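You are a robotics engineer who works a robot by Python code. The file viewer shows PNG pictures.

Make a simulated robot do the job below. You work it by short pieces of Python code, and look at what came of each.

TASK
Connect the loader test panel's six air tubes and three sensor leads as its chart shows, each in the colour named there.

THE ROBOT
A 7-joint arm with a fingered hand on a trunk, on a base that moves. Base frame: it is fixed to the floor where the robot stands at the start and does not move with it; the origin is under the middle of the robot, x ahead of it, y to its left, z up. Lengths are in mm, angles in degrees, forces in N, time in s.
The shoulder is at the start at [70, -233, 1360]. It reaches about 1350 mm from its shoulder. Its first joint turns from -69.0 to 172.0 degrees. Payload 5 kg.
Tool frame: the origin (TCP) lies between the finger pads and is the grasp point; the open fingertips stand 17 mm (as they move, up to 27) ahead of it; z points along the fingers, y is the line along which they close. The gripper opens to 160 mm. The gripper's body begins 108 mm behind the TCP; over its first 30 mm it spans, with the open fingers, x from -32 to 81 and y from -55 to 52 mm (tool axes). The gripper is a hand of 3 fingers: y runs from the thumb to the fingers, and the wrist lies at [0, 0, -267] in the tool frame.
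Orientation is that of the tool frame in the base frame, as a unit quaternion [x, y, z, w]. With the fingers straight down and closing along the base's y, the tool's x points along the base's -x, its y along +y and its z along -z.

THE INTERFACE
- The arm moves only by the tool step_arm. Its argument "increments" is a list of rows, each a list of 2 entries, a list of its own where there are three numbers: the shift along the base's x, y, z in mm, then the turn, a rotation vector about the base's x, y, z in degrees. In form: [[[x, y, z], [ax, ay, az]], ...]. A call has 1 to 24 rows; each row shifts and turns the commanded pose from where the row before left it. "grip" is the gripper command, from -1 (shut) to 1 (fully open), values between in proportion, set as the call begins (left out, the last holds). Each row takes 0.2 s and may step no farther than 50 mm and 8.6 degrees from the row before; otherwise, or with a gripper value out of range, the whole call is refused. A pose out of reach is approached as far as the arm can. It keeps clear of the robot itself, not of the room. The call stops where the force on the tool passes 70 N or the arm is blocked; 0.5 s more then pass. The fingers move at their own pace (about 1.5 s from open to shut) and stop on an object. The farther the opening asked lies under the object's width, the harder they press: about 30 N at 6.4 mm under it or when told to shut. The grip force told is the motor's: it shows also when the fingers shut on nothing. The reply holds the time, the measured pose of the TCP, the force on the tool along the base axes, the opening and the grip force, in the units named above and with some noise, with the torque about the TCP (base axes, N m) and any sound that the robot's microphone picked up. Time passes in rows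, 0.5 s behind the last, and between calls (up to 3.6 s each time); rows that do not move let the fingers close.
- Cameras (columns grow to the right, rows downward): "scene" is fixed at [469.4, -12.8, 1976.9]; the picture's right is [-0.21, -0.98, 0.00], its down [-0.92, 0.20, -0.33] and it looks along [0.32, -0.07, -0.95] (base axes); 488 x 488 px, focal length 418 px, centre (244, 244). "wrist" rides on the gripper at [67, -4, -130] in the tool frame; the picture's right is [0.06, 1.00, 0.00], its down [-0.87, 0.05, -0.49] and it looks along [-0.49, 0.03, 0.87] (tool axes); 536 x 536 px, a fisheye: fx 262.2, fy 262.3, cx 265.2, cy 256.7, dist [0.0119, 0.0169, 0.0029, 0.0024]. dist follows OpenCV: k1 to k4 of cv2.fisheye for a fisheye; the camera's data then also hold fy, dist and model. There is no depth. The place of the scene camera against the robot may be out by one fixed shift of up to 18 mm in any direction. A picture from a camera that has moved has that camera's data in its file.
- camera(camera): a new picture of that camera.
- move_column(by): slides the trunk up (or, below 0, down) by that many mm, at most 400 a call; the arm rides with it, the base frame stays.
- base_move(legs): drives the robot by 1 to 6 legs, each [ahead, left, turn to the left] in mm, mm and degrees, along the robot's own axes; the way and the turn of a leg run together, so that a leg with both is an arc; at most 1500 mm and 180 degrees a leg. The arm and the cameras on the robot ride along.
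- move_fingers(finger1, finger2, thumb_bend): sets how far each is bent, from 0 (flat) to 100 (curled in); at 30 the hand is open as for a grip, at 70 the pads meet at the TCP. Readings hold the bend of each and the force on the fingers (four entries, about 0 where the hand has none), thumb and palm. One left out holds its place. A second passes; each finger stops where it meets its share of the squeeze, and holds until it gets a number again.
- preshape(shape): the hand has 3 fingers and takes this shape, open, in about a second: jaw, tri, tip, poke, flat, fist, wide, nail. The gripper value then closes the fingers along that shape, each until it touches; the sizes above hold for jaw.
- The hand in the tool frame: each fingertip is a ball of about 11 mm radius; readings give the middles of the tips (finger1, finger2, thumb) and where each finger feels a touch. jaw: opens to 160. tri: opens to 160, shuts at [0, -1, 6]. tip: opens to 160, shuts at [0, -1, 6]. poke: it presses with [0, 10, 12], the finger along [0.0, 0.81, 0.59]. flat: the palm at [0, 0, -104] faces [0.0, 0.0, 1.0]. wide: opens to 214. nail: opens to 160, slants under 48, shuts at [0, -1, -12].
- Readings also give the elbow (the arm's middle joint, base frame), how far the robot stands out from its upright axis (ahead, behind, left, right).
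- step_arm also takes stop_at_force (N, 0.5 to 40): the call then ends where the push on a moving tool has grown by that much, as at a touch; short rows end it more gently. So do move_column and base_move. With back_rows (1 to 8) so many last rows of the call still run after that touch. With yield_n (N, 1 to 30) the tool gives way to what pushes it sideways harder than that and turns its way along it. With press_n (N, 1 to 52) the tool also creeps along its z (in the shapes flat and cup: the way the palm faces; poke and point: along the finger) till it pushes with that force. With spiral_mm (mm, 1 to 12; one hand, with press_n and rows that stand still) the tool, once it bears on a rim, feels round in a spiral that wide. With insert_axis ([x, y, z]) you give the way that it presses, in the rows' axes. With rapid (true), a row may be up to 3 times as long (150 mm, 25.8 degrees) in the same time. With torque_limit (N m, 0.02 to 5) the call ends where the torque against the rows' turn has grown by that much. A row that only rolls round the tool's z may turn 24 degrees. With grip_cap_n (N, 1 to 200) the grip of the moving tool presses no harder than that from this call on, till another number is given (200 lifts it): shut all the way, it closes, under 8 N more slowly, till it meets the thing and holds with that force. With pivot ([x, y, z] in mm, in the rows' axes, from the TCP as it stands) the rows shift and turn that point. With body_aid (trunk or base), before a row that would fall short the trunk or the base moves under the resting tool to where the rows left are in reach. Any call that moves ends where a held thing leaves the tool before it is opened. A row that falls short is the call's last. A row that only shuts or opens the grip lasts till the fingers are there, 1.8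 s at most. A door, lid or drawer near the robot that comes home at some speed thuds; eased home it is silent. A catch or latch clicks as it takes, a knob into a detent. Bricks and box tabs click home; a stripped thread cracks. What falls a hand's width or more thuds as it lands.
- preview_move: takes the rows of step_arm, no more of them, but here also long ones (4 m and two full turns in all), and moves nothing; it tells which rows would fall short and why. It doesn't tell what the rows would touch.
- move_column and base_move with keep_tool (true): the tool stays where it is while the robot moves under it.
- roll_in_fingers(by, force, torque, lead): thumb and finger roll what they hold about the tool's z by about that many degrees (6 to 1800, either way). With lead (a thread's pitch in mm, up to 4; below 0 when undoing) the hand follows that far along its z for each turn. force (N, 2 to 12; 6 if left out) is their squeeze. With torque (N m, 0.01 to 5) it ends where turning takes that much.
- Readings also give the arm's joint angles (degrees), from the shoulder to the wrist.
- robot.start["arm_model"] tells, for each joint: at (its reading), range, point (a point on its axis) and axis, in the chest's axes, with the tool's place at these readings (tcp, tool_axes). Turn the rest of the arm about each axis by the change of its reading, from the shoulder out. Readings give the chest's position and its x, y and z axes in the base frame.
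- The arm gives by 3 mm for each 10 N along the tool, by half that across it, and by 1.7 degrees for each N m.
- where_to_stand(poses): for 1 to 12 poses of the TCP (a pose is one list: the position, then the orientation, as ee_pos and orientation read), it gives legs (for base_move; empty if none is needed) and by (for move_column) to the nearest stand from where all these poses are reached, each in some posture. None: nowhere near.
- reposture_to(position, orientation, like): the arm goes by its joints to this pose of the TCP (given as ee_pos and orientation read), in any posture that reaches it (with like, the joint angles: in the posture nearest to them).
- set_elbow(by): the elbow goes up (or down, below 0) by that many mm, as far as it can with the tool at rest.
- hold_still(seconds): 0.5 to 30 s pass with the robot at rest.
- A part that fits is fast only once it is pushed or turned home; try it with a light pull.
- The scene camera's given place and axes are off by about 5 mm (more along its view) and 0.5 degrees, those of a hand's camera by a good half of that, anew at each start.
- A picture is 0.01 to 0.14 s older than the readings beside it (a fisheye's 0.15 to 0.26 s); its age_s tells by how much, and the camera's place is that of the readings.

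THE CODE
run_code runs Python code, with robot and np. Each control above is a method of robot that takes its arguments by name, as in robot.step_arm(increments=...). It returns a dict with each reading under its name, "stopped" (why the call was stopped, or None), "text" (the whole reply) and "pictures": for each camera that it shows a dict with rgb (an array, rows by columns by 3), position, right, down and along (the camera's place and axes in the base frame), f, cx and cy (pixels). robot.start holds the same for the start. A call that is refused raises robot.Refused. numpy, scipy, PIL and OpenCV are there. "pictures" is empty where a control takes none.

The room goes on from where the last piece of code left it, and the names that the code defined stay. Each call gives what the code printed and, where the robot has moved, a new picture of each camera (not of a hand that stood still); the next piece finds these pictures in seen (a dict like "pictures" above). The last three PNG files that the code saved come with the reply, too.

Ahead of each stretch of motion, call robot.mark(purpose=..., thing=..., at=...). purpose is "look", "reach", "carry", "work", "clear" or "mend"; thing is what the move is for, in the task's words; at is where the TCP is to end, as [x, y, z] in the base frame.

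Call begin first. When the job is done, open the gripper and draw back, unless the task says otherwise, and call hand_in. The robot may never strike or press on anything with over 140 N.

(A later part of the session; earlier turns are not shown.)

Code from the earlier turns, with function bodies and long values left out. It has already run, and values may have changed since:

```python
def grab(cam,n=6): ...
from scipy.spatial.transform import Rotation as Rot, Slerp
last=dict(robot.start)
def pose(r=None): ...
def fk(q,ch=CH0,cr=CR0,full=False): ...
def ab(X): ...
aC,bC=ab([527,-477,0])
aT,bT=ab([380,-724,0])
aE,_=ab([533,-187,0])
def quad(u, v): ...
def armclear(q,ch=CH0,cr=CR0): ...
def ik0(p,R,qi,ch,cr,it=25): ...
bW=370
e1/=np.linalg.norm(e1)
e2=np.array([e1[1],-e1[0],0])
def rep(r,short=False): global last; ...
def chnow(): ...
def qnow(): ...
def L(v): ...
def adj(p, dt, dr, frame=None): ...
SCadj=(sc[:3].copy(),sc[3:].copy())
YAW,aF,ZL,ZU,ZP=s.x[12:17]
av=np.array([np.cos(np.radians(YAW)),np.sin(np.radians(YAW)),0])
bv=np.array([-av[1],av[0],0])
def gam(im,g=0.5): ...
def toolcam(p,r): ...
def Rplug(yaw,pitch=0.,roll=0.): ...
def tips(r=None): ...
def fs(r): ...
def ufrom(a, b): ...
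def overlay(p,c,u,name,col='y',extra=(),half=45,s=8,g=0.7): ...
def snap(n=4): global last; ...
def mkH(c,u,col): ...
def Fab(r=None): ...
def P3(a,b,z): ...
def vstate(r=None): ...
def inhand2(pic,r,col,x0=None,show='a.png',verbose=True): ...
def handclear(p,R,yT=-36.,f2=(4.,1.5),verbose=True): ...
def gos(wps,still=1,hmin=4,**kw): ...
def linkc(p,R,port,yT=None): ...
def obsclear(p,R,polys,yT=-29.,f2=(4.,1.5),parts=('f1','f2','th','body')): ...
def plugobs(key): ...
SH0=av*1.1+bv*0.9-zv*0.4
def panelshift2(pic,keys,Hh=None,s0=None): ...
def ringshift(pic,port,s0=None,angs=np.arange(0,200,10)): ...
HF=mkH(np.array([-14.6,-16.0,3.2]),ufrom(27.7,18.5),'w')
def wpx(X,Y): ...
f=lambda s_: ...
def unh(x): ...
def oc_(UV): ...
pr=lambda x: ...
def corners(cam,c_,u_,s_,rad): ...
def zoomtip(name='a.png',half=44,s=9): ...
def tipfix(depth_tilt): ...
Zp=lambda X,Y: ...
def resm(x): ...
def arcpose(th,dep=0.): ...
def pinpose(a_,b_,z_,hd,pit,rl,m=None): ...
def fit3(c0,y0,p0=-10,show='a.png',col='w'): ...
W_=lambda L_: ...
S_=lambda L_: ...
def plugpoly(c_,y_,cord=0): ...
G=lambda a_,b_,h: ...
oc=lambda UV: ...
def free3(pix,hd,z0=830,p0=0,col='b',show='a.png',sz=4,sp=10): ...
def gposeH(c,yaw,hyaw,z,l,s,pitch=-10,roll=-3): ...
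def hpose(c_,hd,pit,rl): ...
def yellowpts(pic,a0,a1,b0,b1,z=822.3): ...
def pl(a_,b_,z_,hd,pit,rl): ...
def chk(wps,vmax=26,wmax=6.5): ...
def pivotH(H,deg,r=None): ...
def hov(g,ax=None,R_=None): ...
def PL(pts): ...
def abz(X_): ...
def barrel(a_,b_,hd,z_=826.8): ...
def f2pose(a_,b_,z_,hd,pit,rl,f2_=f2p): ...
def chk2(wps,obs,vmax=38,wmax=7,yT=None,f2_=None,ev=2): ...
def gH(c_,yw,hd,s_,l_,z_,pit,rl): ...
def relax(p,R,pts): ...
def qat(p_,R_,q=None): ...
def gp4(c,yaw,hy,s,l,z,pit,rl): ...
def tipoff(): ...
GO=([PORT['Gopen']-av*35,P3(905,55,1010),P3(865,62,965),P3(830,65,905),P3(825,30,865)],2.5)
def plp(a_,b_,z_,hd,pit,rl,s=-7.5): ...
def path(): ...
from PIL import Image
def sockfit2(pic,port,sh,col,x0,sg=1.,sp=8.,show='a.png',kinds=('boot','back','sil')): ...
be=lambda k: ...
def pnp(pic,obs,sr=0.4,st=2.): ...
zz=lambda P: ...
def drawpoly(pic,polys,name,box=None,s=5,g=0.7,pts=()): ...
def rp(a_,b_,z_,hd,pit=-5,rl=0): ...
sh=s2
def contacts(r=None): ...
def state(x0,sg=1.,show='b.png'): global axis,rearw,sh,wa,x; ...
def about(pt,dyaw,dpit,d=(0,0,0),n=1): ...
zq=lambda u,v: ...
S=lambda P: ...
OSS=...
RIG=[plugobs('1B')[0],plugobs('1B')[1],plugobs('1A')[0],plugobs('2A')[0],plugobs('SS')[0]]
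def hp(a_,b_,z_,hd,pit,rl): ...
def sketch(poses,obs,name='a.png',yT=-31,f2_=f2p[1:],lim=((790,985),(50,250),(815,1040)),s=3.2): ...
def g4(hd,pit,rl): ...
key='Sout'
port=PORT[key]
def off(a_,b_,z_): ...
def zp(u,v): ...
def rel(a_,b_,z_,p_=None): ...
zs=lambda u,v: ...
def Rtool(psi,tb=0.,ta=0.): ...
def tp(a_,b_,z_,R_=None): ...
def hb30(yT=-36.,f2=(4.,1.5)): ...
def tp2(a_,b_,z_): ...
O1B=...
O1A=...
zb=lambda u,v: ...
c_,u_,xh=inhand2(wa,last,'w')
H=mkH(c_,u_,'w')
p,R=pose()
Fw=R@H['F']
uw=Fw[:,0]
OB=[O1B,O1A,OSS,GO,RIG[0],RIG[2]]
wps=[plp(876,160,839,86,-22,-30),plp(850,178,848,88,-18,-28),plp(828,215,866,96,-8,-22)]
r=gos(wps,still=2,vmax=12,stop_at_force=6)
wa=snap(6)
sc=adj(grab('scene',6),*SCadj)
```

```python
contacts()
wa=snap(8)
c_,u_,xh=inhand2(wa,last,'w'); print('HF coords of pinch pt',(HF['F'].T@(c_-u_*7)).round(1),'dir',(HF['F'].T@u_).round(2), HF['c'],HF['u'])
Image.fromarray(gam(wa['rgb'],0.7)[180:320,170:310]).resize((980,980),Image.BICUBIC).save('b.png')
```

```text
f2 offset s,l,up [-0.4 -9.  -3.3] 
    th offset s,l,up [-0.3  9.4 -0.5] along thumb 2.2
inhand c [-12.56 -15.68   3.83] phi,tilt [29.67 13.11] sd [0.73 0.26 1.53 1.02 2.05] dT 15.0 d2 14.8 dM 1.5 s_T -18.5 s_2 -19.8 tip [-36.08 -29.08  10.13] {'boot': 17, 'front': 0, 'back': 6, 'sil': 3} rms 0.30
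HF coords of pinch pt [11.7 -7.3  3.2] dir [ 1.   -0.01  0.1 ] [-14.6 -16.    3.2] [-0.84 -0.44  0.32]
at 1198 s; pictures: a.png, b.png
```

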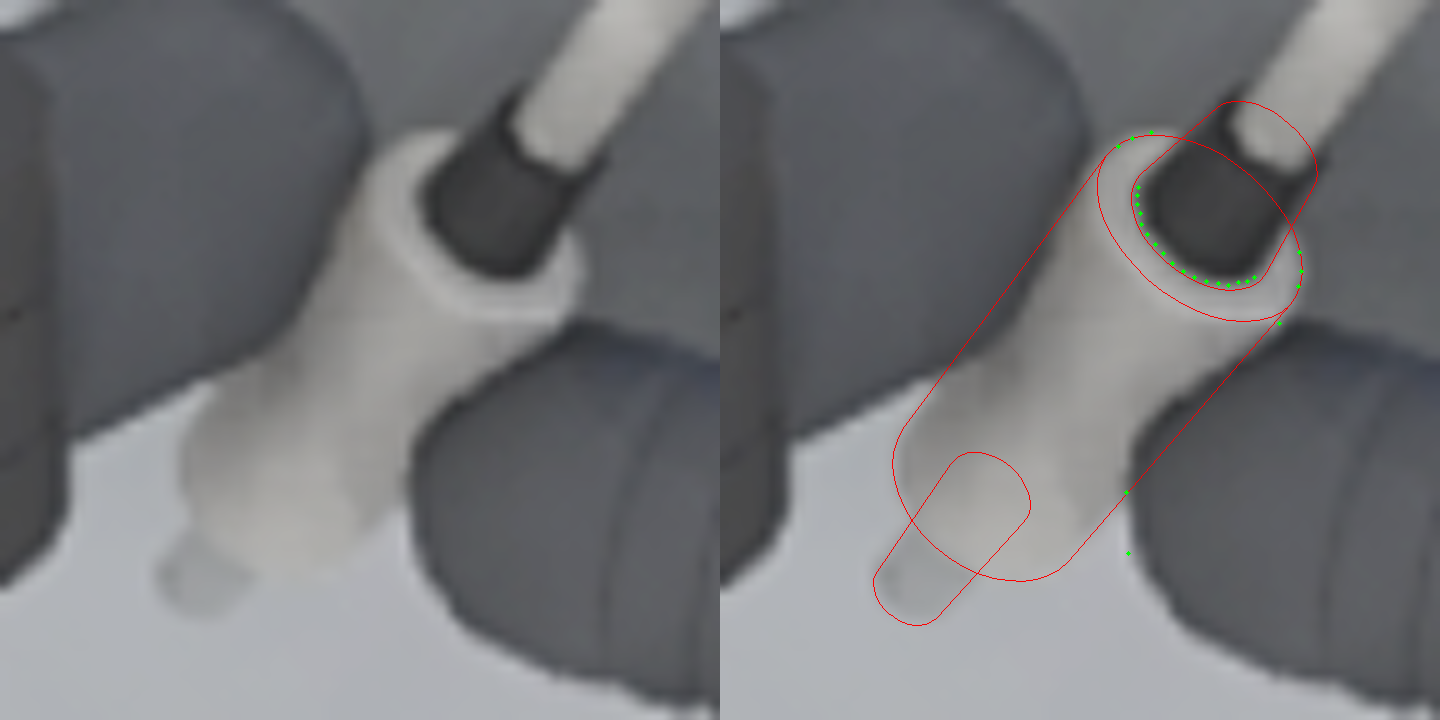

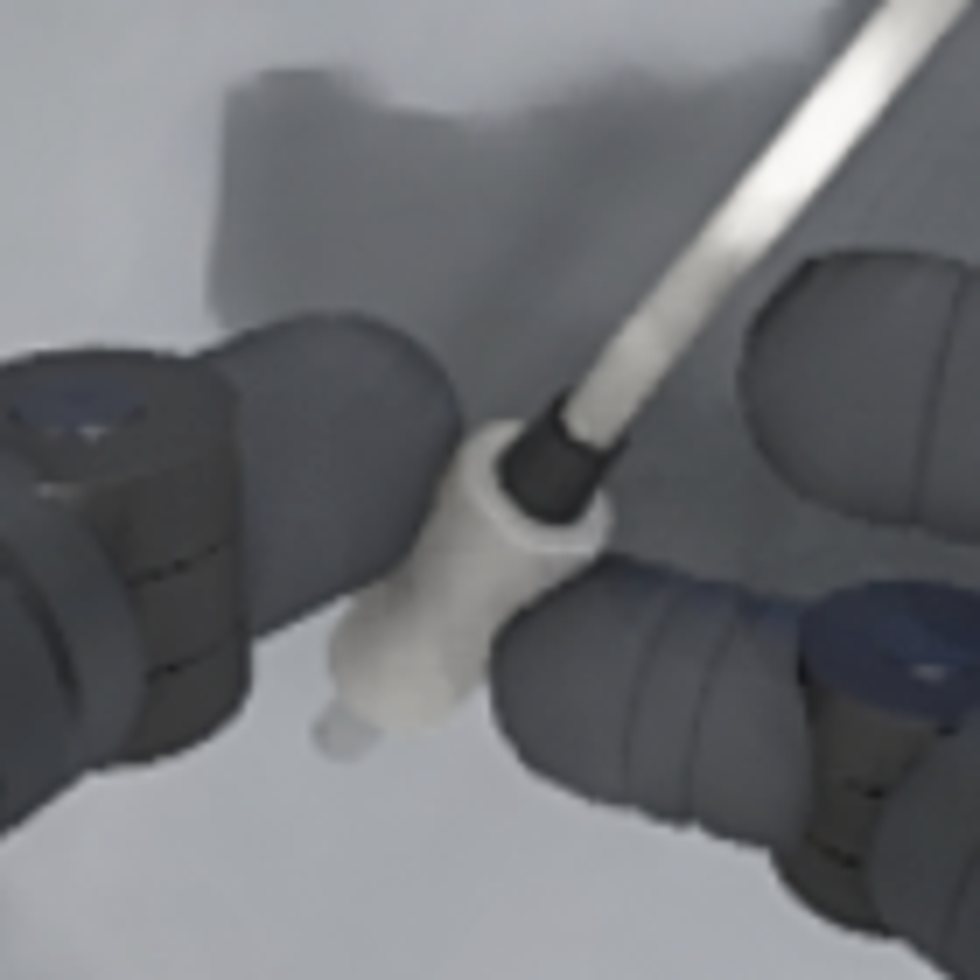

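```python
r=rep(robot.move_fingers(thumb_bend=65.5,finger2=79)); fs(r); contacts()
wa=snap(8)
c_,u_,xh=inhand2(wa,last,'w',x0=np.r_[xh[:3],31,17]); print('HF coords of pinch pt',(HF['F'].T@(c_-u_*7)).round(1),'dir',(HF['F'].T@u_).round(2))
H=mkH(c_,u_,'w')
print(key,abz(port),SH0,sh)
OB=[O1B,O1A,OSS,GO,*plugobs('SS'),*plugobs('Gopen')]
for rl in (0,5,10,15):
    R2=Rplug(YAW,0,rl)@H['F'].T
    for g in (24,4,-14):
        pp,RR=hov(g); print(rl,g,handclear(pp,RR,-26,(-2.5,-4.8),False),obsclear(pp,RR,OB,-26,(-2.5,-4.8)),'link %.0f'%linkc(pp,RR,port))
```

```text
ee_pos [848.0, 82.2, 871.2] | contact_force [-0.4, -0.6, 0.0] | moment [0.0, 0.03, 0.02] | opening 27.3 | grip_force 21.6 | joint angles [50.2, 37.6, -62.5, 69.2, -43.3, -46.8, -104.1] | elbow [387.1, -267.5, 1259.9]  
     ['mean force: [0.21, -0.45, -0.05]', 'touch: [-, [-10.8, -0.9, 3.3], [-3.7, -12.2, 5.5]]']
   tips [[14.5, 17.3, -8.9], [-15.5, 4.4, -2.4], [0.2, -20.5, 5.2]] [71.0, 74.0, 67.0] ff [0.0, 22.4, 0.0, 0.0, 20.7, 0.0] dist 30.4
    f2 offset s,l,up [ 0.2 -8.  -4.3] 
    th offset s,l,up [-0.3  8.9 -2.4] along thumb 4.0
inhand c [ -8.81 -11.27  -3.21] phi,tilt [33.77  5.22] sd [0.75 0.15 1.4  0.75 1.52] dT 15.3 d2 16.8 dM 8.5 s_T -15.4 s_2 -16.9 tip [-31.82 -26.66  -0.68] {'boot': 17, 'front': 5, 'back': 6, 'sil': 3} rms 0.58
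HF coords of pinch pt [ 4.6 -3.8  6.6] dir [ 0.97 -0.05  0.25]
Sout [ 974.3  195.5 1023.8] [ 1.22  0.73 -0.4 ] [-0.16  0.32 -0.76]
0 24 18.0 [131.2, 135.9, 25.4, 100.9, 23.1, 21.8, 96.4, 99.0] link 29
0 4 -2.0 [131.5, 137.1, 24.1, 102.9, 17.3, 20.2, 96.0, 99.9] link 9
0 -14 -15.2 [133.1, 138.7, 31.0, 107.0, 17.2, 24.5, 96.3, 103.1] link -9
5 24 18.0 [129.5, 134.3, 23.7, 95.3, 20.1, 19.6, 90.8, 93.5] link 29
5 4 -2.0 [129.1, 135.5, 22.8, 97.4, 15.6, 18.6, 90.5, 94.3] link 9
5 -14 -15.2 [130.7, 137.2, 30.2, 102.1, 15.6, 23.3, 90.7, 97.9] link -9
10 24 18.0 [127.8, 132.0, 20.6, 89.8, 17.1, 16.3, 85.4, 88.0] link 29
10 4 -2.0 [126.7, 133.9, 21.2, 92.1, 12.6, 16.0, 85.0, 88.9] link 9
10 -14 -15.2 [128.4, 135.6, 29.0, 97.0, 12.6, 21.8, 85.3, 92.7] link -9
15 24 18.0 [125.7, 129.7, 17.4, 84.6, 13.6, 13.2, 80.2, 82.8] link 29
15 4 -2.0 [124.6, 132.3, 18.8, 87.0, 9.4, 12.8, 79.8, 83.8] link 9
15 -14 -15.2 [126.3, 134.0, 27.5, 92.2, 9.4, 20.1, 80.1, 87.7] link -9
at 1198 s; pictures: scene, wrist, a.png
```

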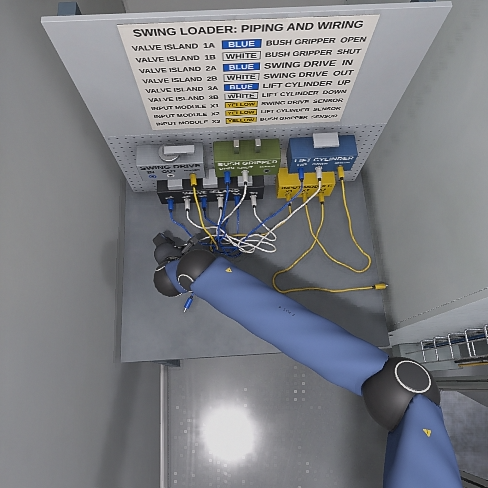

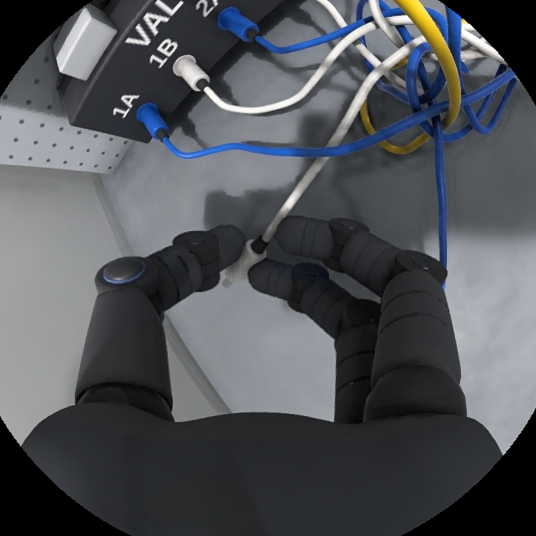

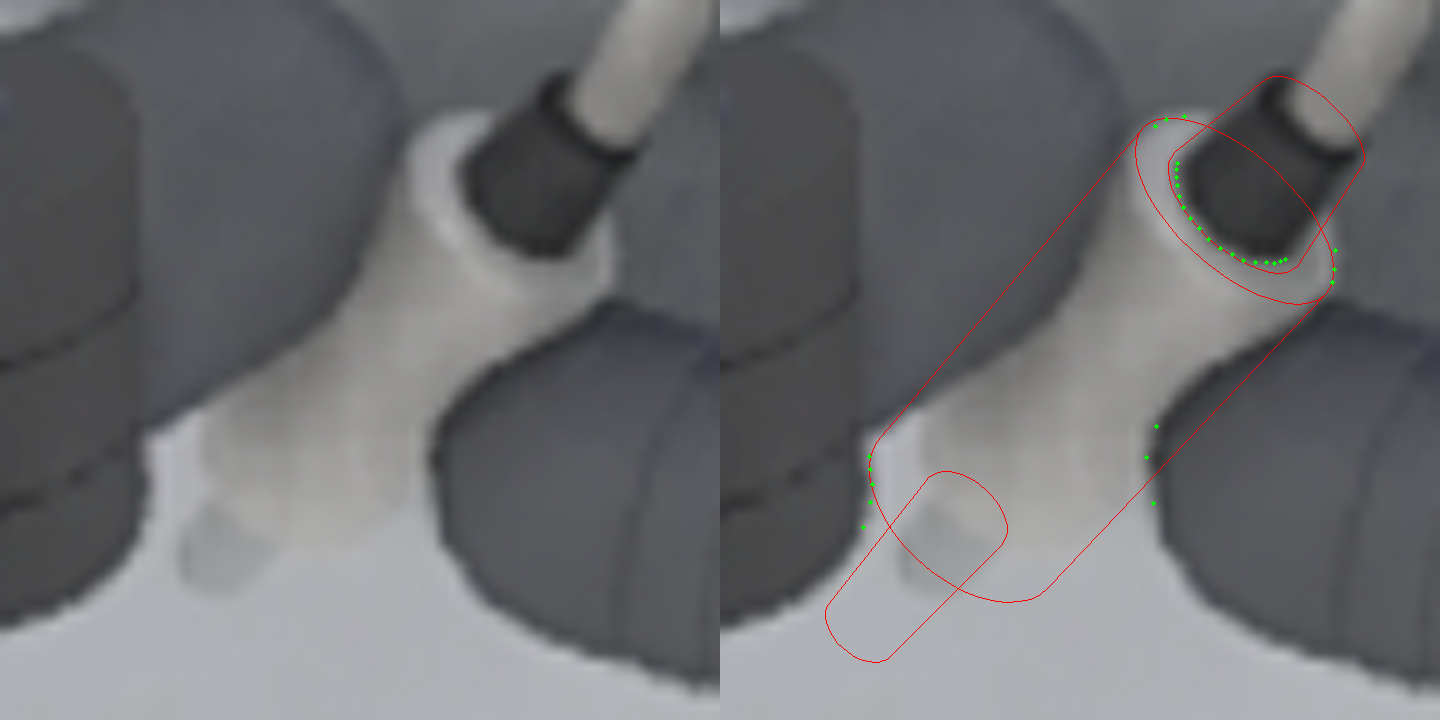

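```python
u_=ufrom(31,16); tm=(np.array(last['touch'][1])+np.array(last['touch'][2]))/2; c_=tm+u_*4.8
overlay(toolcam(wa,last),c_,u_,'a.png','w',half=30,s=10)
H=mkH(c_,u_,'w'); ROLL=5
R2=Rplug(YAW,0,ROLL)@H['F'].T
for g in (24,4,-14):
    pp,RR=hov(g); print(g,handclear(pp,RR,-22,(3,-2.4),False),obsclear(pp,RR,OB,-22,(3,-2.4)),'link %.0f'%linkc(pp,RR,port))
wps=[plp(805,265,878,100,0,-14),plp(790,305,895,95,8,-4),plp(815,280,945,60,10,3),plp(865,230,1000,25,6,5),plp(900,200,1021,5,2,5),hov(26)]
chk2(wps,OB,vmax=30,ev=2)
```

```text
24 33.3 [138.3, 141.3, 30.1, 100.4, 29.7, 26.9, 97.3, 98.6] link 41
4 13.3 [137.0, 142.8, 25.9, 99.8, 20.8, 22.5, 94.9, 97.8] link 21
-14 -4.7 [138.2, 142.9, 29.9, 102.2, 19.5, 24.1, 94.8, 99.0] link 3
0 [827. 207. 871.] q [  50.   37.  -63.   68.  -43.  -46. -105.] hc 111.0 [70.2, 41.0, 52.1, 85.2, 125.7, 117.9, 155.1, 149.2]
2 [815. 232. 873.] q [  49.   37.  -59.   67.  -45.  -37. -105.] hc 93.8 [92.6, 64.5, 54.2, 94.5, 125.4, 117.8, 158.7, 153.0]
4 [798. 272. 882.] q [  49.   36.  -55.   64.  -49.  -27. -102.] hc 65.2 [130.3, 100.5, 67.2, 111.2, 129.5, 122.2, 171.4, 166.4]
6 [789. 297. 900.] q [ 50.  33. -50.  62. -55. -24. -93.] hc 48.7 [148.9, 119.1, 84.0, 129.3, 137.9, 130.8, 184.6, 179.7]
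8 [795. 290. 918.] q [ 49.  34. -47.  65. -56. -30. -80.] hc 57.3 [160.0, 123.1, 91.1, 133.2, 145.1, 137.6, 187.0, 181.7]
10 [805. 279. 938.] q [ 48.  33. -44.  66. -58. -36. -68.] hc 68.0 [151.7, 112.1, 99.1, 137.5, 143.8, 140.1, 187.9, 182.1]
12 [818. 266. 958.] q [ 49.  32. -41.  66. -61. -43. -55.] hc 78.1 [142.0, 106.2, 107.4, 147.3, 118.4, 114.3, 191.6, 185.7]
14 [835. 248. 980.] q [ 51.  31. -38.  64. -66. -50. -43.] hc 81.4 [134.8, 106.8, 83.2, 151.7, 91.4, 87.0, 163.9, 162.5]
16 [856. 230. 999.] q [ 53.  29. -35.  60. -70. -56. -32.] hc 73.9 [133.6, 115.3, 64.4, 130.9, 69.4, 65.0, 138.0, 136.9]
18 [ 876.  211. 1015.] q [ 57.  26. -33.  52. -75. -62. -22.] hc 59.4 [136.2, 127.5, 49.3, 113.6, 53.8, 49.3, 115.6, 115.0]
20 [ 900.  199. 1024.] q [ 62.  23. -31.  40. -74. -65. -17.] hc 41.3 [138.5, 138.3, 34.7, 102.8, 36.8, 33.0, 100.6, 101.2]
21 [ 906.  198. 1025.] q [ 63.  22. -31.  36. -73. -65. -18.] hc 35.7 [138.3, 140.2, 31.9, 101.2, 32.2, 29.1, 98.3, 99.4]
at 1198 s; pictures: a.png
```

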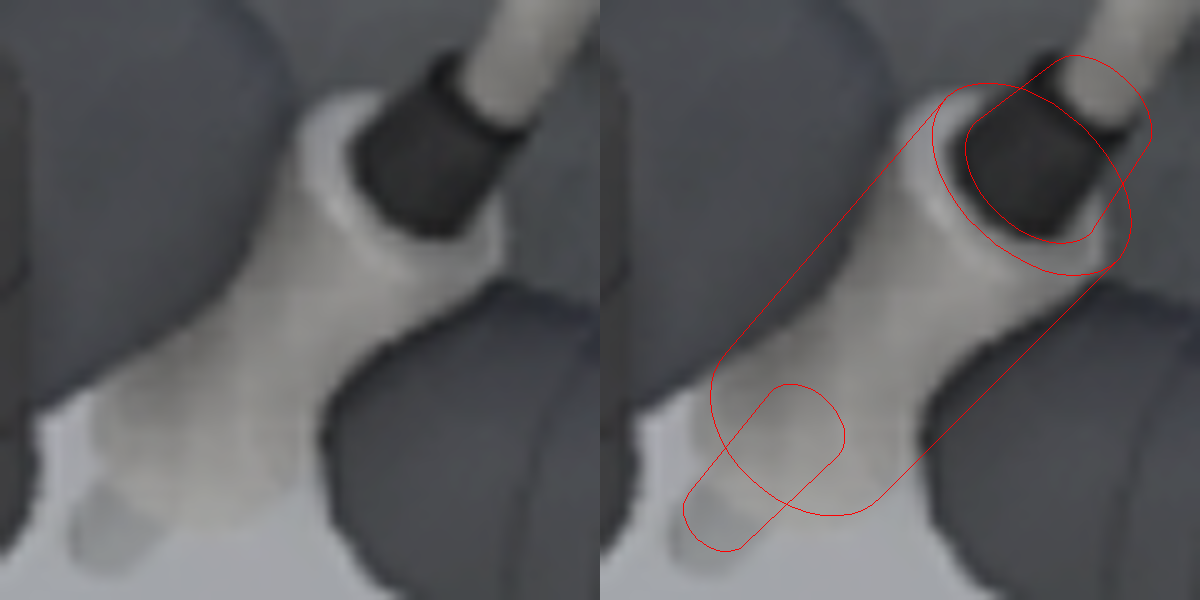

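```python
r=gos(wps,still=3,vmax=30,stop_at_force=7); fs(r); Fab(r); contacts()
wa=snap(8); print([abz(t).round(1) for t in tips()])
Image.fromarray(gam(wa['rgb'],0.8)).resize((1072,1072),Image.BICUBIC).save('b.png')
sc=adj(grab('scene',6),*SCadj); drawpoly(sc,[],'c.png',box=(130,150,300,320),s=6)
```

```text
sim end q [ 63.  22. -31.  36. -73. -65. -18.] min margin 9 min clear 69 rows 21
   hand clear start 111 min 36 end 36
ee_pos [922.9, 62.6, 1025.1] | contact_force [-0.5, -0.4, -0.6] | moment [0.01, -0.04, 0.0] | opening 26.0 | grip_force 22.5 | joint angles [62.7, 22.1, -30.4, 38.7, -76.0, -66.3, -14.2] | elbow [445.4, -113.2, 1332.0]  
     ['mean force: [-0.13, -0.06, -0.03]', 'touch: [-, [-9.9, -0.3, 4.3], [-4.3, -11.3, 5.0]]', "joints allow a turn about the tool's z of: [360.0, -180.0]"]
   tips [[14.5, 17.3, -8.9], [-15.5, 5.2, -3.9], [0.0, -18.9, 4.3]] [71.0, 74.0, 67.0] ff [0.0, 24.1, 0.1, 0.0, 20.7, 0.1] dist 29.8
   F mean a,b,z [-0.1 -0.1 -0. ] now [-0.4 -0.5 -0.6]
    f2 offset s,l,up [ 0.3 -9.2 -6.7] 
    th offset s,l,up [ 0.5  8.4 -2.5] along thumb 4.0
[array([ 881.3,  205. , 1025.9]), array([ 913.4,  210.6, 1029.3]), array([ 914.9,  181.2, 1024.5])]
at 1215 s; pictures: scene, wrist, b.png, c.png
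```

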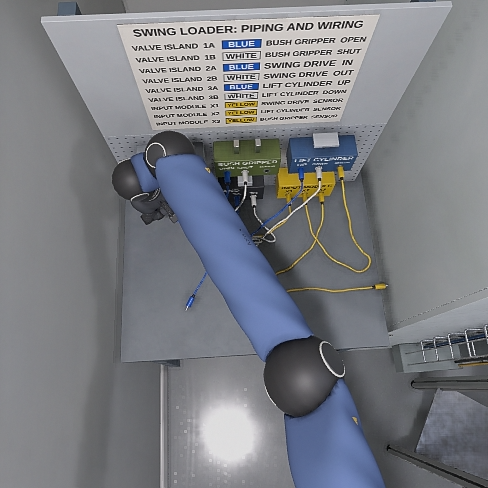

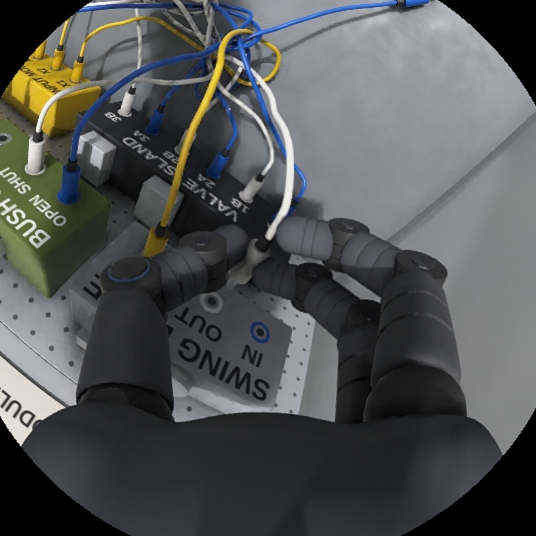

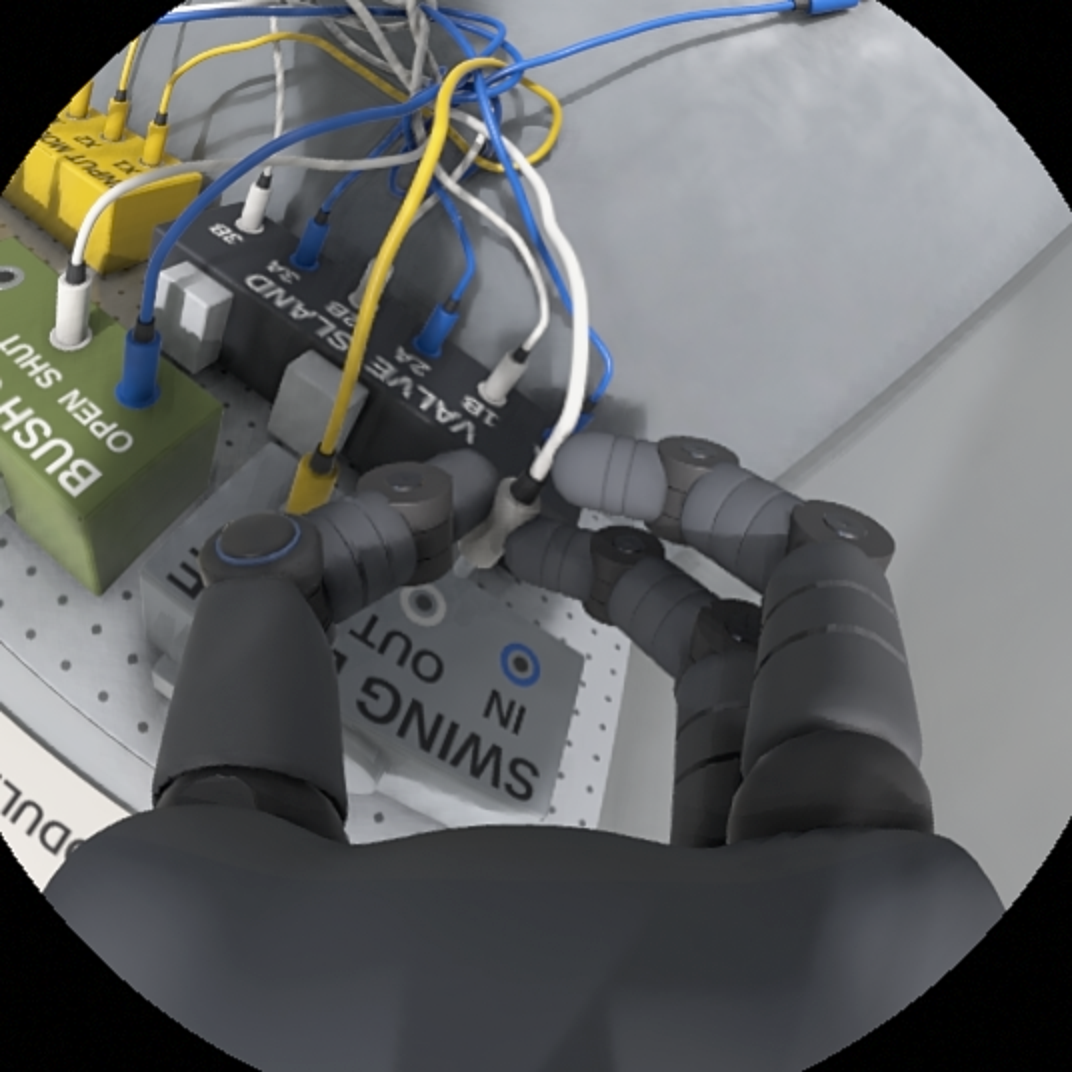

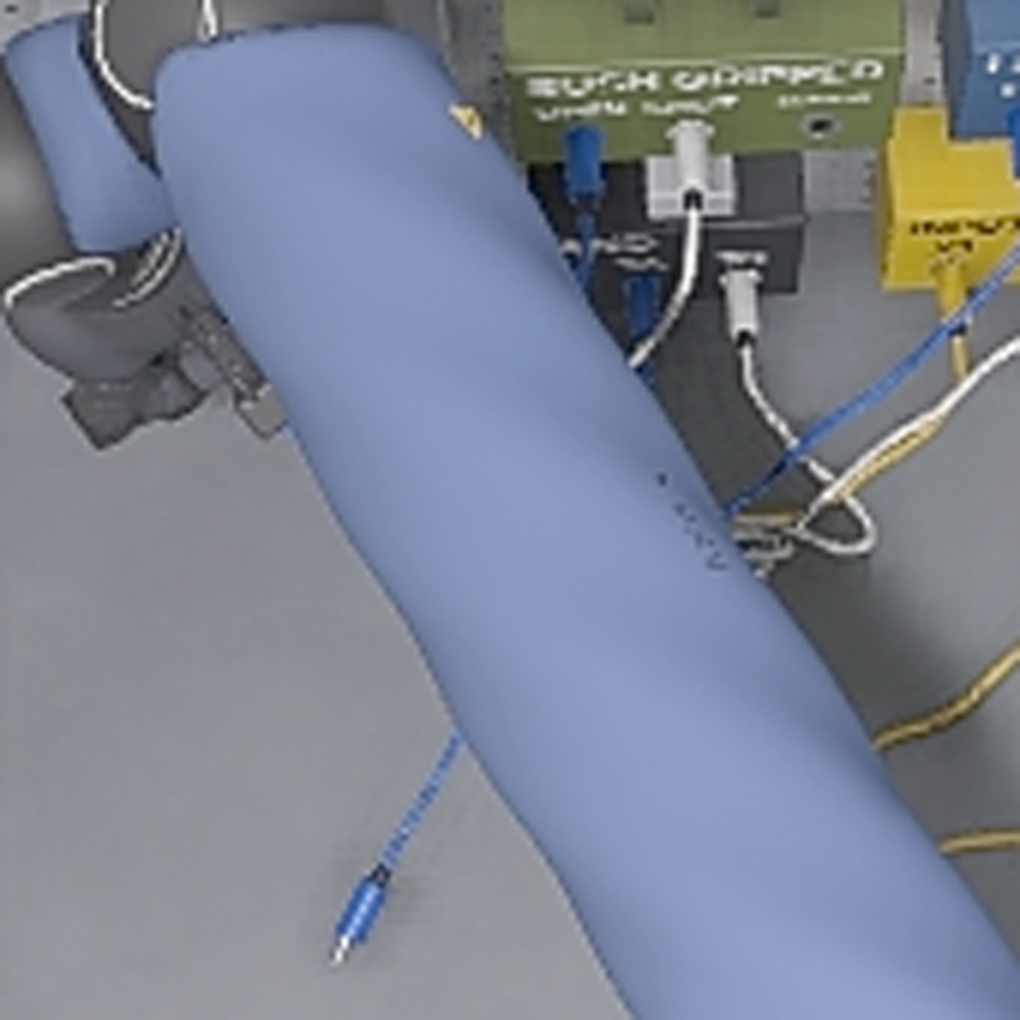

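```python
wa=snap(12)
c_,u_,xh=inhand2(wa,last,'w'); print('HF coords of pinch pt',(HF['F'].T@(c_-u_*7)).round(1),'dir',(HF['F'].T@u_).round(2))
H=mkH(c_,u_,'w')
sh=panelshift2(wa,['Sout','Sin'],Hh=H,s0=SH0); axis=port+sh; tipoff()
print(ringshift(wa,port,sh))
```

```text
inhand c [-11.92  -7.73   5.36] phi,tilt [29.    9.67] sd [0.72 0.13 1.14 0.47 0.96] dT 15.5 d2 15.6 dM 0.7 s_T -18.9 s_2 -18.4 tip [-35.89 -21.02  10.02] {'boot': 17, 'front': 9, 'back': 3, 'sil': 5} rms 0.25
HF coords of pinch pt [ 8.2 -1.5 -1.4] dir [0.99 0.01 0.15]
      Sout [ 0.3 -0.8] cost 0.01 vis 0.79
      Sin [ 0.5 -0.9] cost 0.01 vis 1.00
   panel shift a,b,z [ 0.6  1.2 -0.9] cost 0.4
   tip rel. axis a,b,z [-27.9   1.5   2.9] yaw 2.8 pitch 6.0 KN 41.5
   ring shift b,z [-0.2  -0.17] n 16 rms 0.18
   panel shift a,b,z [ 0.6  0.9 -1. ]
[ 0.71  0.85 -1.03]
at 1216 s; pictures: a.png
```

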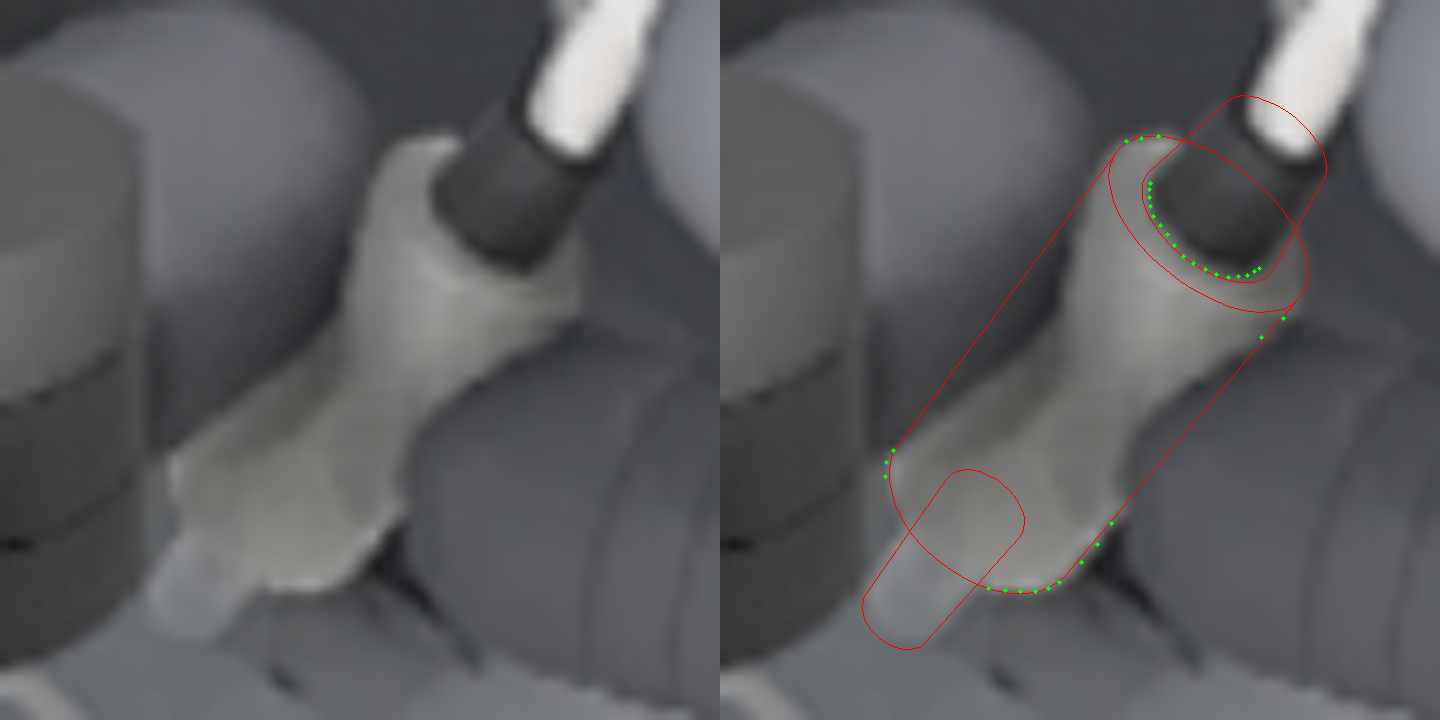

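```python
R2=Rplug(YAW,0,ROLL)@H['F'].T
ch,cr=chnow(); print(ch,last['robot x, y, heading'] if 'robot x, y, heading' in last else '')
for g in (24,4,-8,-12):
    pp,RR=hov(g,axis); print(g,handclear(pp,RR,-19,(5,-3.9),False),obsclear(pp,RR,OB,-19,(5,-3.9)),'link %.0f'%linkc(pp,RR,port),[ik0(pp,RR,qnow(),ch+np.array(d),cr)[0].round() for d in ((0,0,0),(60,20,0))])
print(robot.preview_move(increments=[[L(hov(-12,axis)[0]-pose()[0]),L(Rot.from_matrix(R2@pose()[1].T).as_rotvec(degrees=True))]])['text'])
```

```text
[-217.4   72.4 1542.2] [-227.6, 74.4, 22.3]
24 30.3 [138.1, 139.6, 31.6, 99.8, 31.2, 28.5, 96.4, 98.0] link 38 [array([ 69.,  19., -30.,  22., -72., -65., -21.]), array([ 61.,  22., -23.,  39., -94., -70.,   0.])]
4 10.3 [136.3, 141.8, 27.1, 99.7, 22.3, 23.8, 94.5, 97.5] link 18 [array([ 73.,  17., -31.,  14., -63., -63., -31.]), array([ 63.,  22., -25.,  35., -87., -69.,  -6.])]
-8 -1.7 [136.5, 142.1, 28.5, 101.3, 20.8, 24.0, 94.5, 98.3] link 6 [array([ 75.,  15., -31.,   7., -56., -62., -39.]), array([ 65.,  22., -26.,  32., -83., -68., -10.])]
-12 -5.7 [136.8, 142.5, 29.7, 102.1, 20.8, 24.5, 94.5, 98.9] link 2 [array([ 76.,  15., -30.,   5., -53., -62., -43.]), array([ 65.,  22., -27.,  31., -82., -67., -12.])]
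every row is in reach
fingertips at the last pose, as now bent (base frame): [[941.0, 69.0, 1031.0], [974.0, 68.0, 1029.0], [970.0, 39.0, 1026.0]]
at 1216 s; pictures: scene, wrist
```

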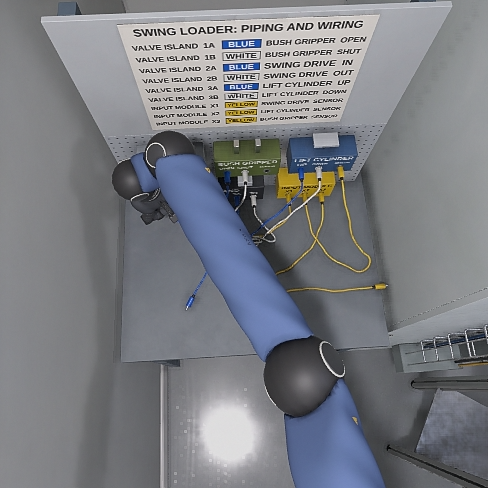

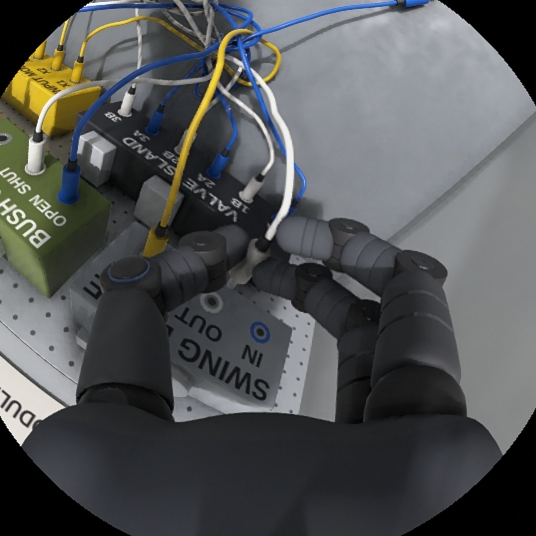

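```python
r=rep(robot.base_move(legs=[[75,-41,0]],keep_tool=True)); fs(r); Fab(r); print(r['robot x, y, heading'],r['chest position'])
ch,cr=chnow()
for g in (24,4,-8,-12):
    pp,RR=hov(g,axis); q_=ik0(pp,RR,qnow(),ch,cr)[0]; print(g,q_.round(),round(armclear(q_,ch,cr)))
wa=snap(12)
c_,u_,xh=inhand2(wa,last,'w',x0=xh); H=mkH(c_,u_,'w')
sh=panelshift2(wa,['Sout','Sin'],Hh=H,s0=SH0); axis=port+sh; tipoff()
```

```text
ee_pos [923.4, 60.6, 1024.6] | contact_force [-0.4, -1.1, 0.1] | moment [0.0, -0.03, 0.01] | opening 25.7 | grip_force 22.6 | joint angles [46.8, 5.9, 16.4, 59.6, -85.0, -108.2, -25.3] | elbow [434.7, -27.8, 1188.0]  
     ['touch: [-, [-11.2, -0.4, 3.9], [-3.9, -12.0, 5.4]]']
   tips [[14.5, 17.3, -8.9], [-15.5, 4.8, -2.6], [0.0, -18.9, 4.3]] [71.0, 74.0, 67.0] ff [0.0, 24.5, 0.0, 0.0, 20.8, 0.1] dist 29.1
   F mean a,b,z [-0.2 -1.1  0.1] now [-0.2 -1.1  0.1]
[-141.4, 66.6, 22.2] [-133.4, 62.7, 1543.4]
24 [  51.    6.   20.   52.  -81. -111.  -28.] 39
4 [  53.   10.   12.   46.  -80. -103.  -25.] 16
-8 [ 55.  12.   6.  43. -79. -98. -24.] 4
-12 [ 56.  13.   4.  42. -78. -96. -24.] 0
inhand c [-11.84  -7.73   4.99] phi,tilt [29.08  8.54] sd [0.76 0.13 1.21 0.46 0.99] dT 15.5 d2 14.6 dM 0.8 s_T -18.8 s_2 -17.8 tip [-35.87 -21.09   9.12] {'boot': 17, 'front': 10, 'back': 4, 'sil': 5} rms 0.29
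      Sout [-0.4 -0.3] cost 0.01 vis 0.93
      Sin [-0.5 -0.4] cost 0.01 vis 1.00
   panel shift a,b,z [ 1.2  0.5 -0.8] cost 0.3
   tip rel. axis a,b,z [-28.   -0.8   2.5] yaw 2.5 pitch 7.0 KN 41.5
at 1224 s; pictures: scene, wrist, a.png
```

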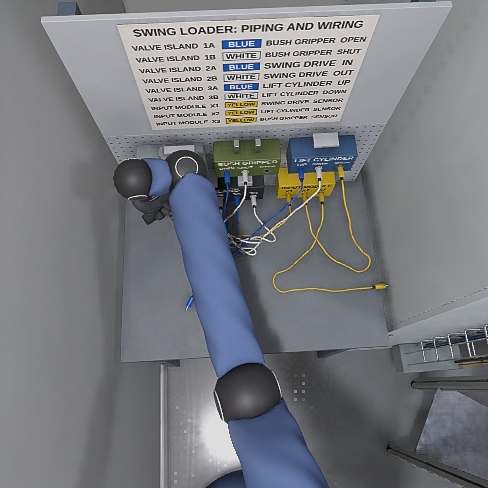

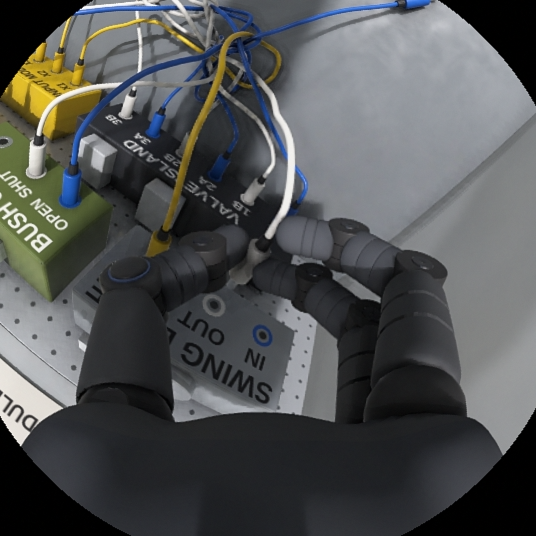

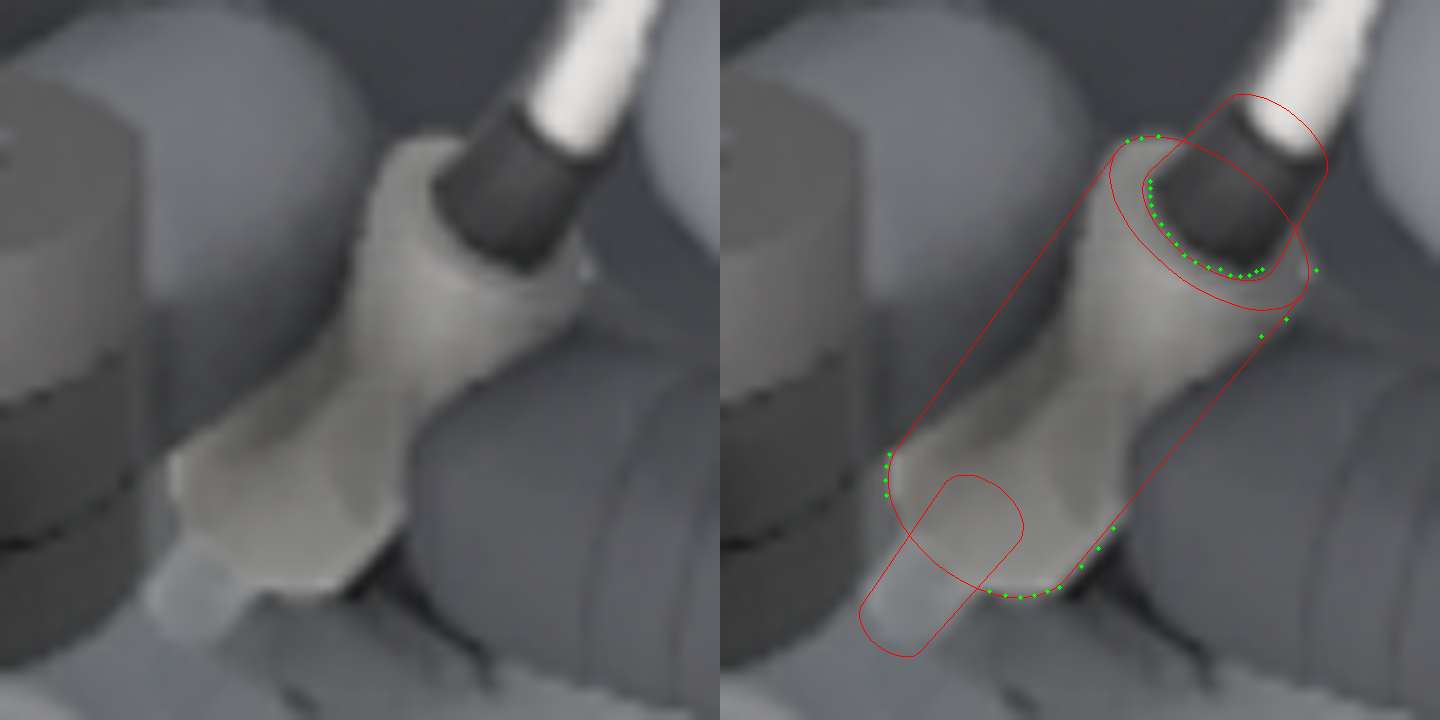

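```python
print([ (j.get('range')) for j in robot.start['arm_model']['joints']] if 'joints' in robot.start['arm_model'] else robot.start['arm_model'])
a_,A2,pts,axs=fk(qnow(),ch,cr,True); print([abz(q_).round().tolist() for q_ in pts], armclear(qnow(),ch,cr))
for pit in (0,3,6):
    R2=Rplug(YAW,pit,ROLL)@H['F'].T
    for g in (4,-10):
        pp,RR=hov(g,axis); q_=ik0(pp,RR,qnow(),ch,cr)[0]; print(pit,g,q_.round(),round(armclear(q_,ch,cr)),[abz(x_).round().tolist() for x_ in fk(q_,ch,cr,True)[2][4:]],handclear(pp,RR,-19,(5,-3.9),False))
```

```text
{'at': [-20.1, 131.96, 25.75, 142.01, -57.57, 22.29, 75.63], 'range': [[-66.0, 170.0], [-23.0, 147.0], [-147.0, 147.0], [2.0, 144.0], [-84.0, 84.0], [-115.0, 115.0], [-172.0, 172.0]], 'point': [[66.5, -138.9, 1.4], [66.5, -226.9, 1.8], [104.9, -351.6, 108.2], [230.6, -631.9, 356.5], [437.9, -317.0, 158.4], [472.9, -326.6, 71.5], [473.1, -327.1, 16.5]], 'axis': [[0.0, -1.0, 0.0047], [-0.94, 0.0016, 0.3412], [0.2281, -0.7407, 0.632], [-0.1798, 0.6059, 0.775], [0.8946, -0.227, 0.385], [0.2489, 0.9685, -0.0073], [0.0041, -0.0086, -1.0]], 'slides': [False, False, False, False, False, False, False], 'tcp': [474.0, -328.9, -195.3], 'tool_axes': [[-1.0, 0.0006, -0.0041], [0.0006, 1.0, -0.0086], [0.0041, -0.0086, -1.0]]}
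[[-13.0, -44.0, 1544.0], [31.0, -119.0, 1544.0], [145.0, -73.0, 1429.0], [437.0, 40.0, 1188.0], [844.0, 137.0, 1268.0], [827.0, 228.0, 1283.0], [843.0, 222.0, 1230.0]] 65.60607246040672
0 4 [  54.   10.   13.   45.  -80. -104.  -26.] 12 [[897.0, 138.0, 1278.0], [889.0, 231.0, 1287.0], [898.0, 224.0, 1233.0]] 8.5
0 -10 [ 56.  13.   6.  41. -78. -97. -25.] -2 [[911.0, 137.0, 1288.0], [903.0, 231.0, 1287.0], [912.0, 224.0, 1233.0]] -5.5
3 4 [  52.   11.    9.   48.  -81. -101.  -23.] 21 [[889.0, 138.0, 1279.0], [876.0, 231.0, 1283.0], [887.0, 224.0, 1229.0]] 11.5
3 -10 [ 55.  14.   2.  44. -79. -95. -22.] 7 [[902.0, 138.0, 1290.0], [890.0, 231.0, 1283.0], [901.0, 224.0, 1229.0]] -2.5
6 4 [ 51.  12.   4.  51. -83. -97. -19.] 29 [[880.0, 139.0, 1282.0], [862.0, 231.0, 1277.0], [876.0, 224.0, 1225.0]] 14.5
6 -10 [ 53.  15.  -2.  48. -80. -91. -18.] 17 [[892.0, 139.0, 1292.0], [876.0, 231.0, 1277.0], [890.0, 224.0, 1225.0]] 0.5
at 1224 s; pictures: none, as the robot has not moved
```

```python
print(aC)
sc=adj(grab('scene',6),*SCadj)
p,R=pose(); a_,A2,pts,axs=fk(qnow(),ch,cr,True)
def circ(c,r): return [c+r*(av*np.cos(t)+bv*np.sin(t)) for t in np.linspace(0,6.3,40)]
drawpoly(sc,[circ(pts[4],65),circ(pts[5],60),[P3(974,-275,1110),P3(974,275,1110)],[P3(1012,-275,1288),P3(1012,275,1288)],[P3(1012,-275,1110),P3(1012,275,1110)]],'c.png',box=(90,90,290,260),s=6)
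```

```text
591.0281240957652
at 1225 s; pictures: c.png
```

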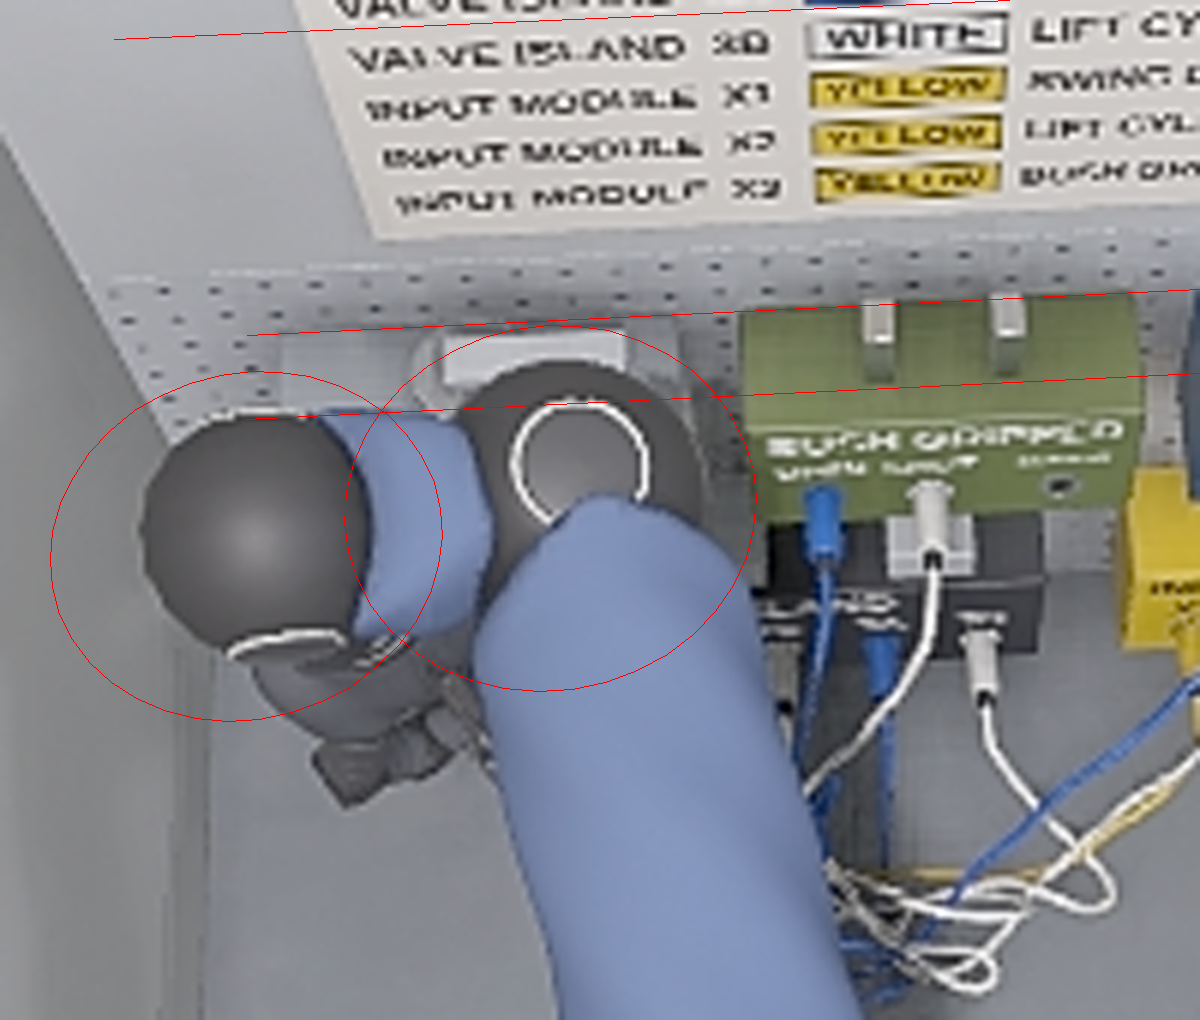

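```python
def roomd(X):
    a,b=ab(X); z=X[...,2]; D=X-np.array([84,-570,0.])
    u=D@e1; v=D@e2
    st=np.sqrt(np.maximum(-u,0)**2+np.maximum(-v,0)**2+np.maximum(z-1010,0)**2)
    return np.stack([bW-b,quad(a-aC,bC-b),quad(a-aT,bT-b),quad(a-aE+25,812-z),quad(a-aF,1135-z),1008-a,st]).min(0)
R2=Rplug(YAW,1.0,ROLL)@H['F'].T
lr=Rplug(YAW,0,ROLL)[:,1]; ur=Rplug(YAW,0,ROLL)[:,2]
r=gos([hov(4,axis)],still=3,vmax=10,wmax=3); fs(r); Fab(r); contacts()
wa=snap(12)
c_,u_,xh=inhand2(wa,last,'w',x0=xh); H=mkH(c_,u_,'w')
sh=panelshift2(wa,['Sout','Sin'],Hh=H,s0=sh); axis=port+sh; tipoff()
Image.fromarray(gam(wa['rgb'],0.7)[200:340,170:310]).resize((980,980),Image.BICUBIC).save('b.png')
```

```text
sim end q [  53.   10.   12.   46.  -80. -103.  -25.] min margin -1 min clear 49 rows 5
   hand clear start 38 min 10 end 10
ee_pos [947.3, 58.0, 1026.9] | contact_force [-0.6, -0.1, -0.6] | moment [0.01, 0.01, -0.02] | opening 25.7 | grip_force 22.4 | joint angles [50.9, 8.5, 13.1, 51.4, -71.8, -105.2, -33.8] | elbow [463.8, -39.5, 1224.2]  
     ['mean force: [-0.05, 0.0, -0.44]', 'touch: [-, [-11.7, -0.3, 4.1], [-3.5, -10.8, 5.0]]', "joints allow a turn about the tool's z of: [330.0, -150.0]"]
   tips [[14.5, 17.3, -8.9], [-15.5, 4.8, -2.6], [0.0, -18.9, 4.3]] [71.0, 74.0, 67.0] ff [0.0, 24.6, 0.0, 0.0, 20.7, 0.1] dist 29.1
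   F mean a,b,z [-0.  -0.  -0.4] now [-0.6 -0.2 -0.6]
    f2 offset s,l,up [ 1.2 -7.6 -5.1] 
    th offset s,l,up [-0.4  8.4 -2.8] along thumb 4.3
inhand c [-12.3   -7.54   5.72] phi,tilt [28.39  8.27] sd [0.62 0.15 1.02 0.65 0.9 ] dT 15.9 d2 14.6 dM 0.6 s_T -19.4 s_2 -18.0 tip [-36.51 -20.62   9.72] {'boot': 17, 'front': 3, 'back': 6, 'sil': 3} rms 0.25
      Sout [ 0.1 -1.3] cost 0.26 vis 0.34
      Sin [ 0.4 -0.7] cost 0.09 vis 1.00
   panel shift a,b,z [ 0.7  0.6 -1. ] cost 0.5
   tip rel. axis a,b,z [-2.6  0.2 -0.1] yaw 0.5 pitch 1.1 KN 11.8
at 1226 s; pictures: scene, wrist, a.png, b.png
```

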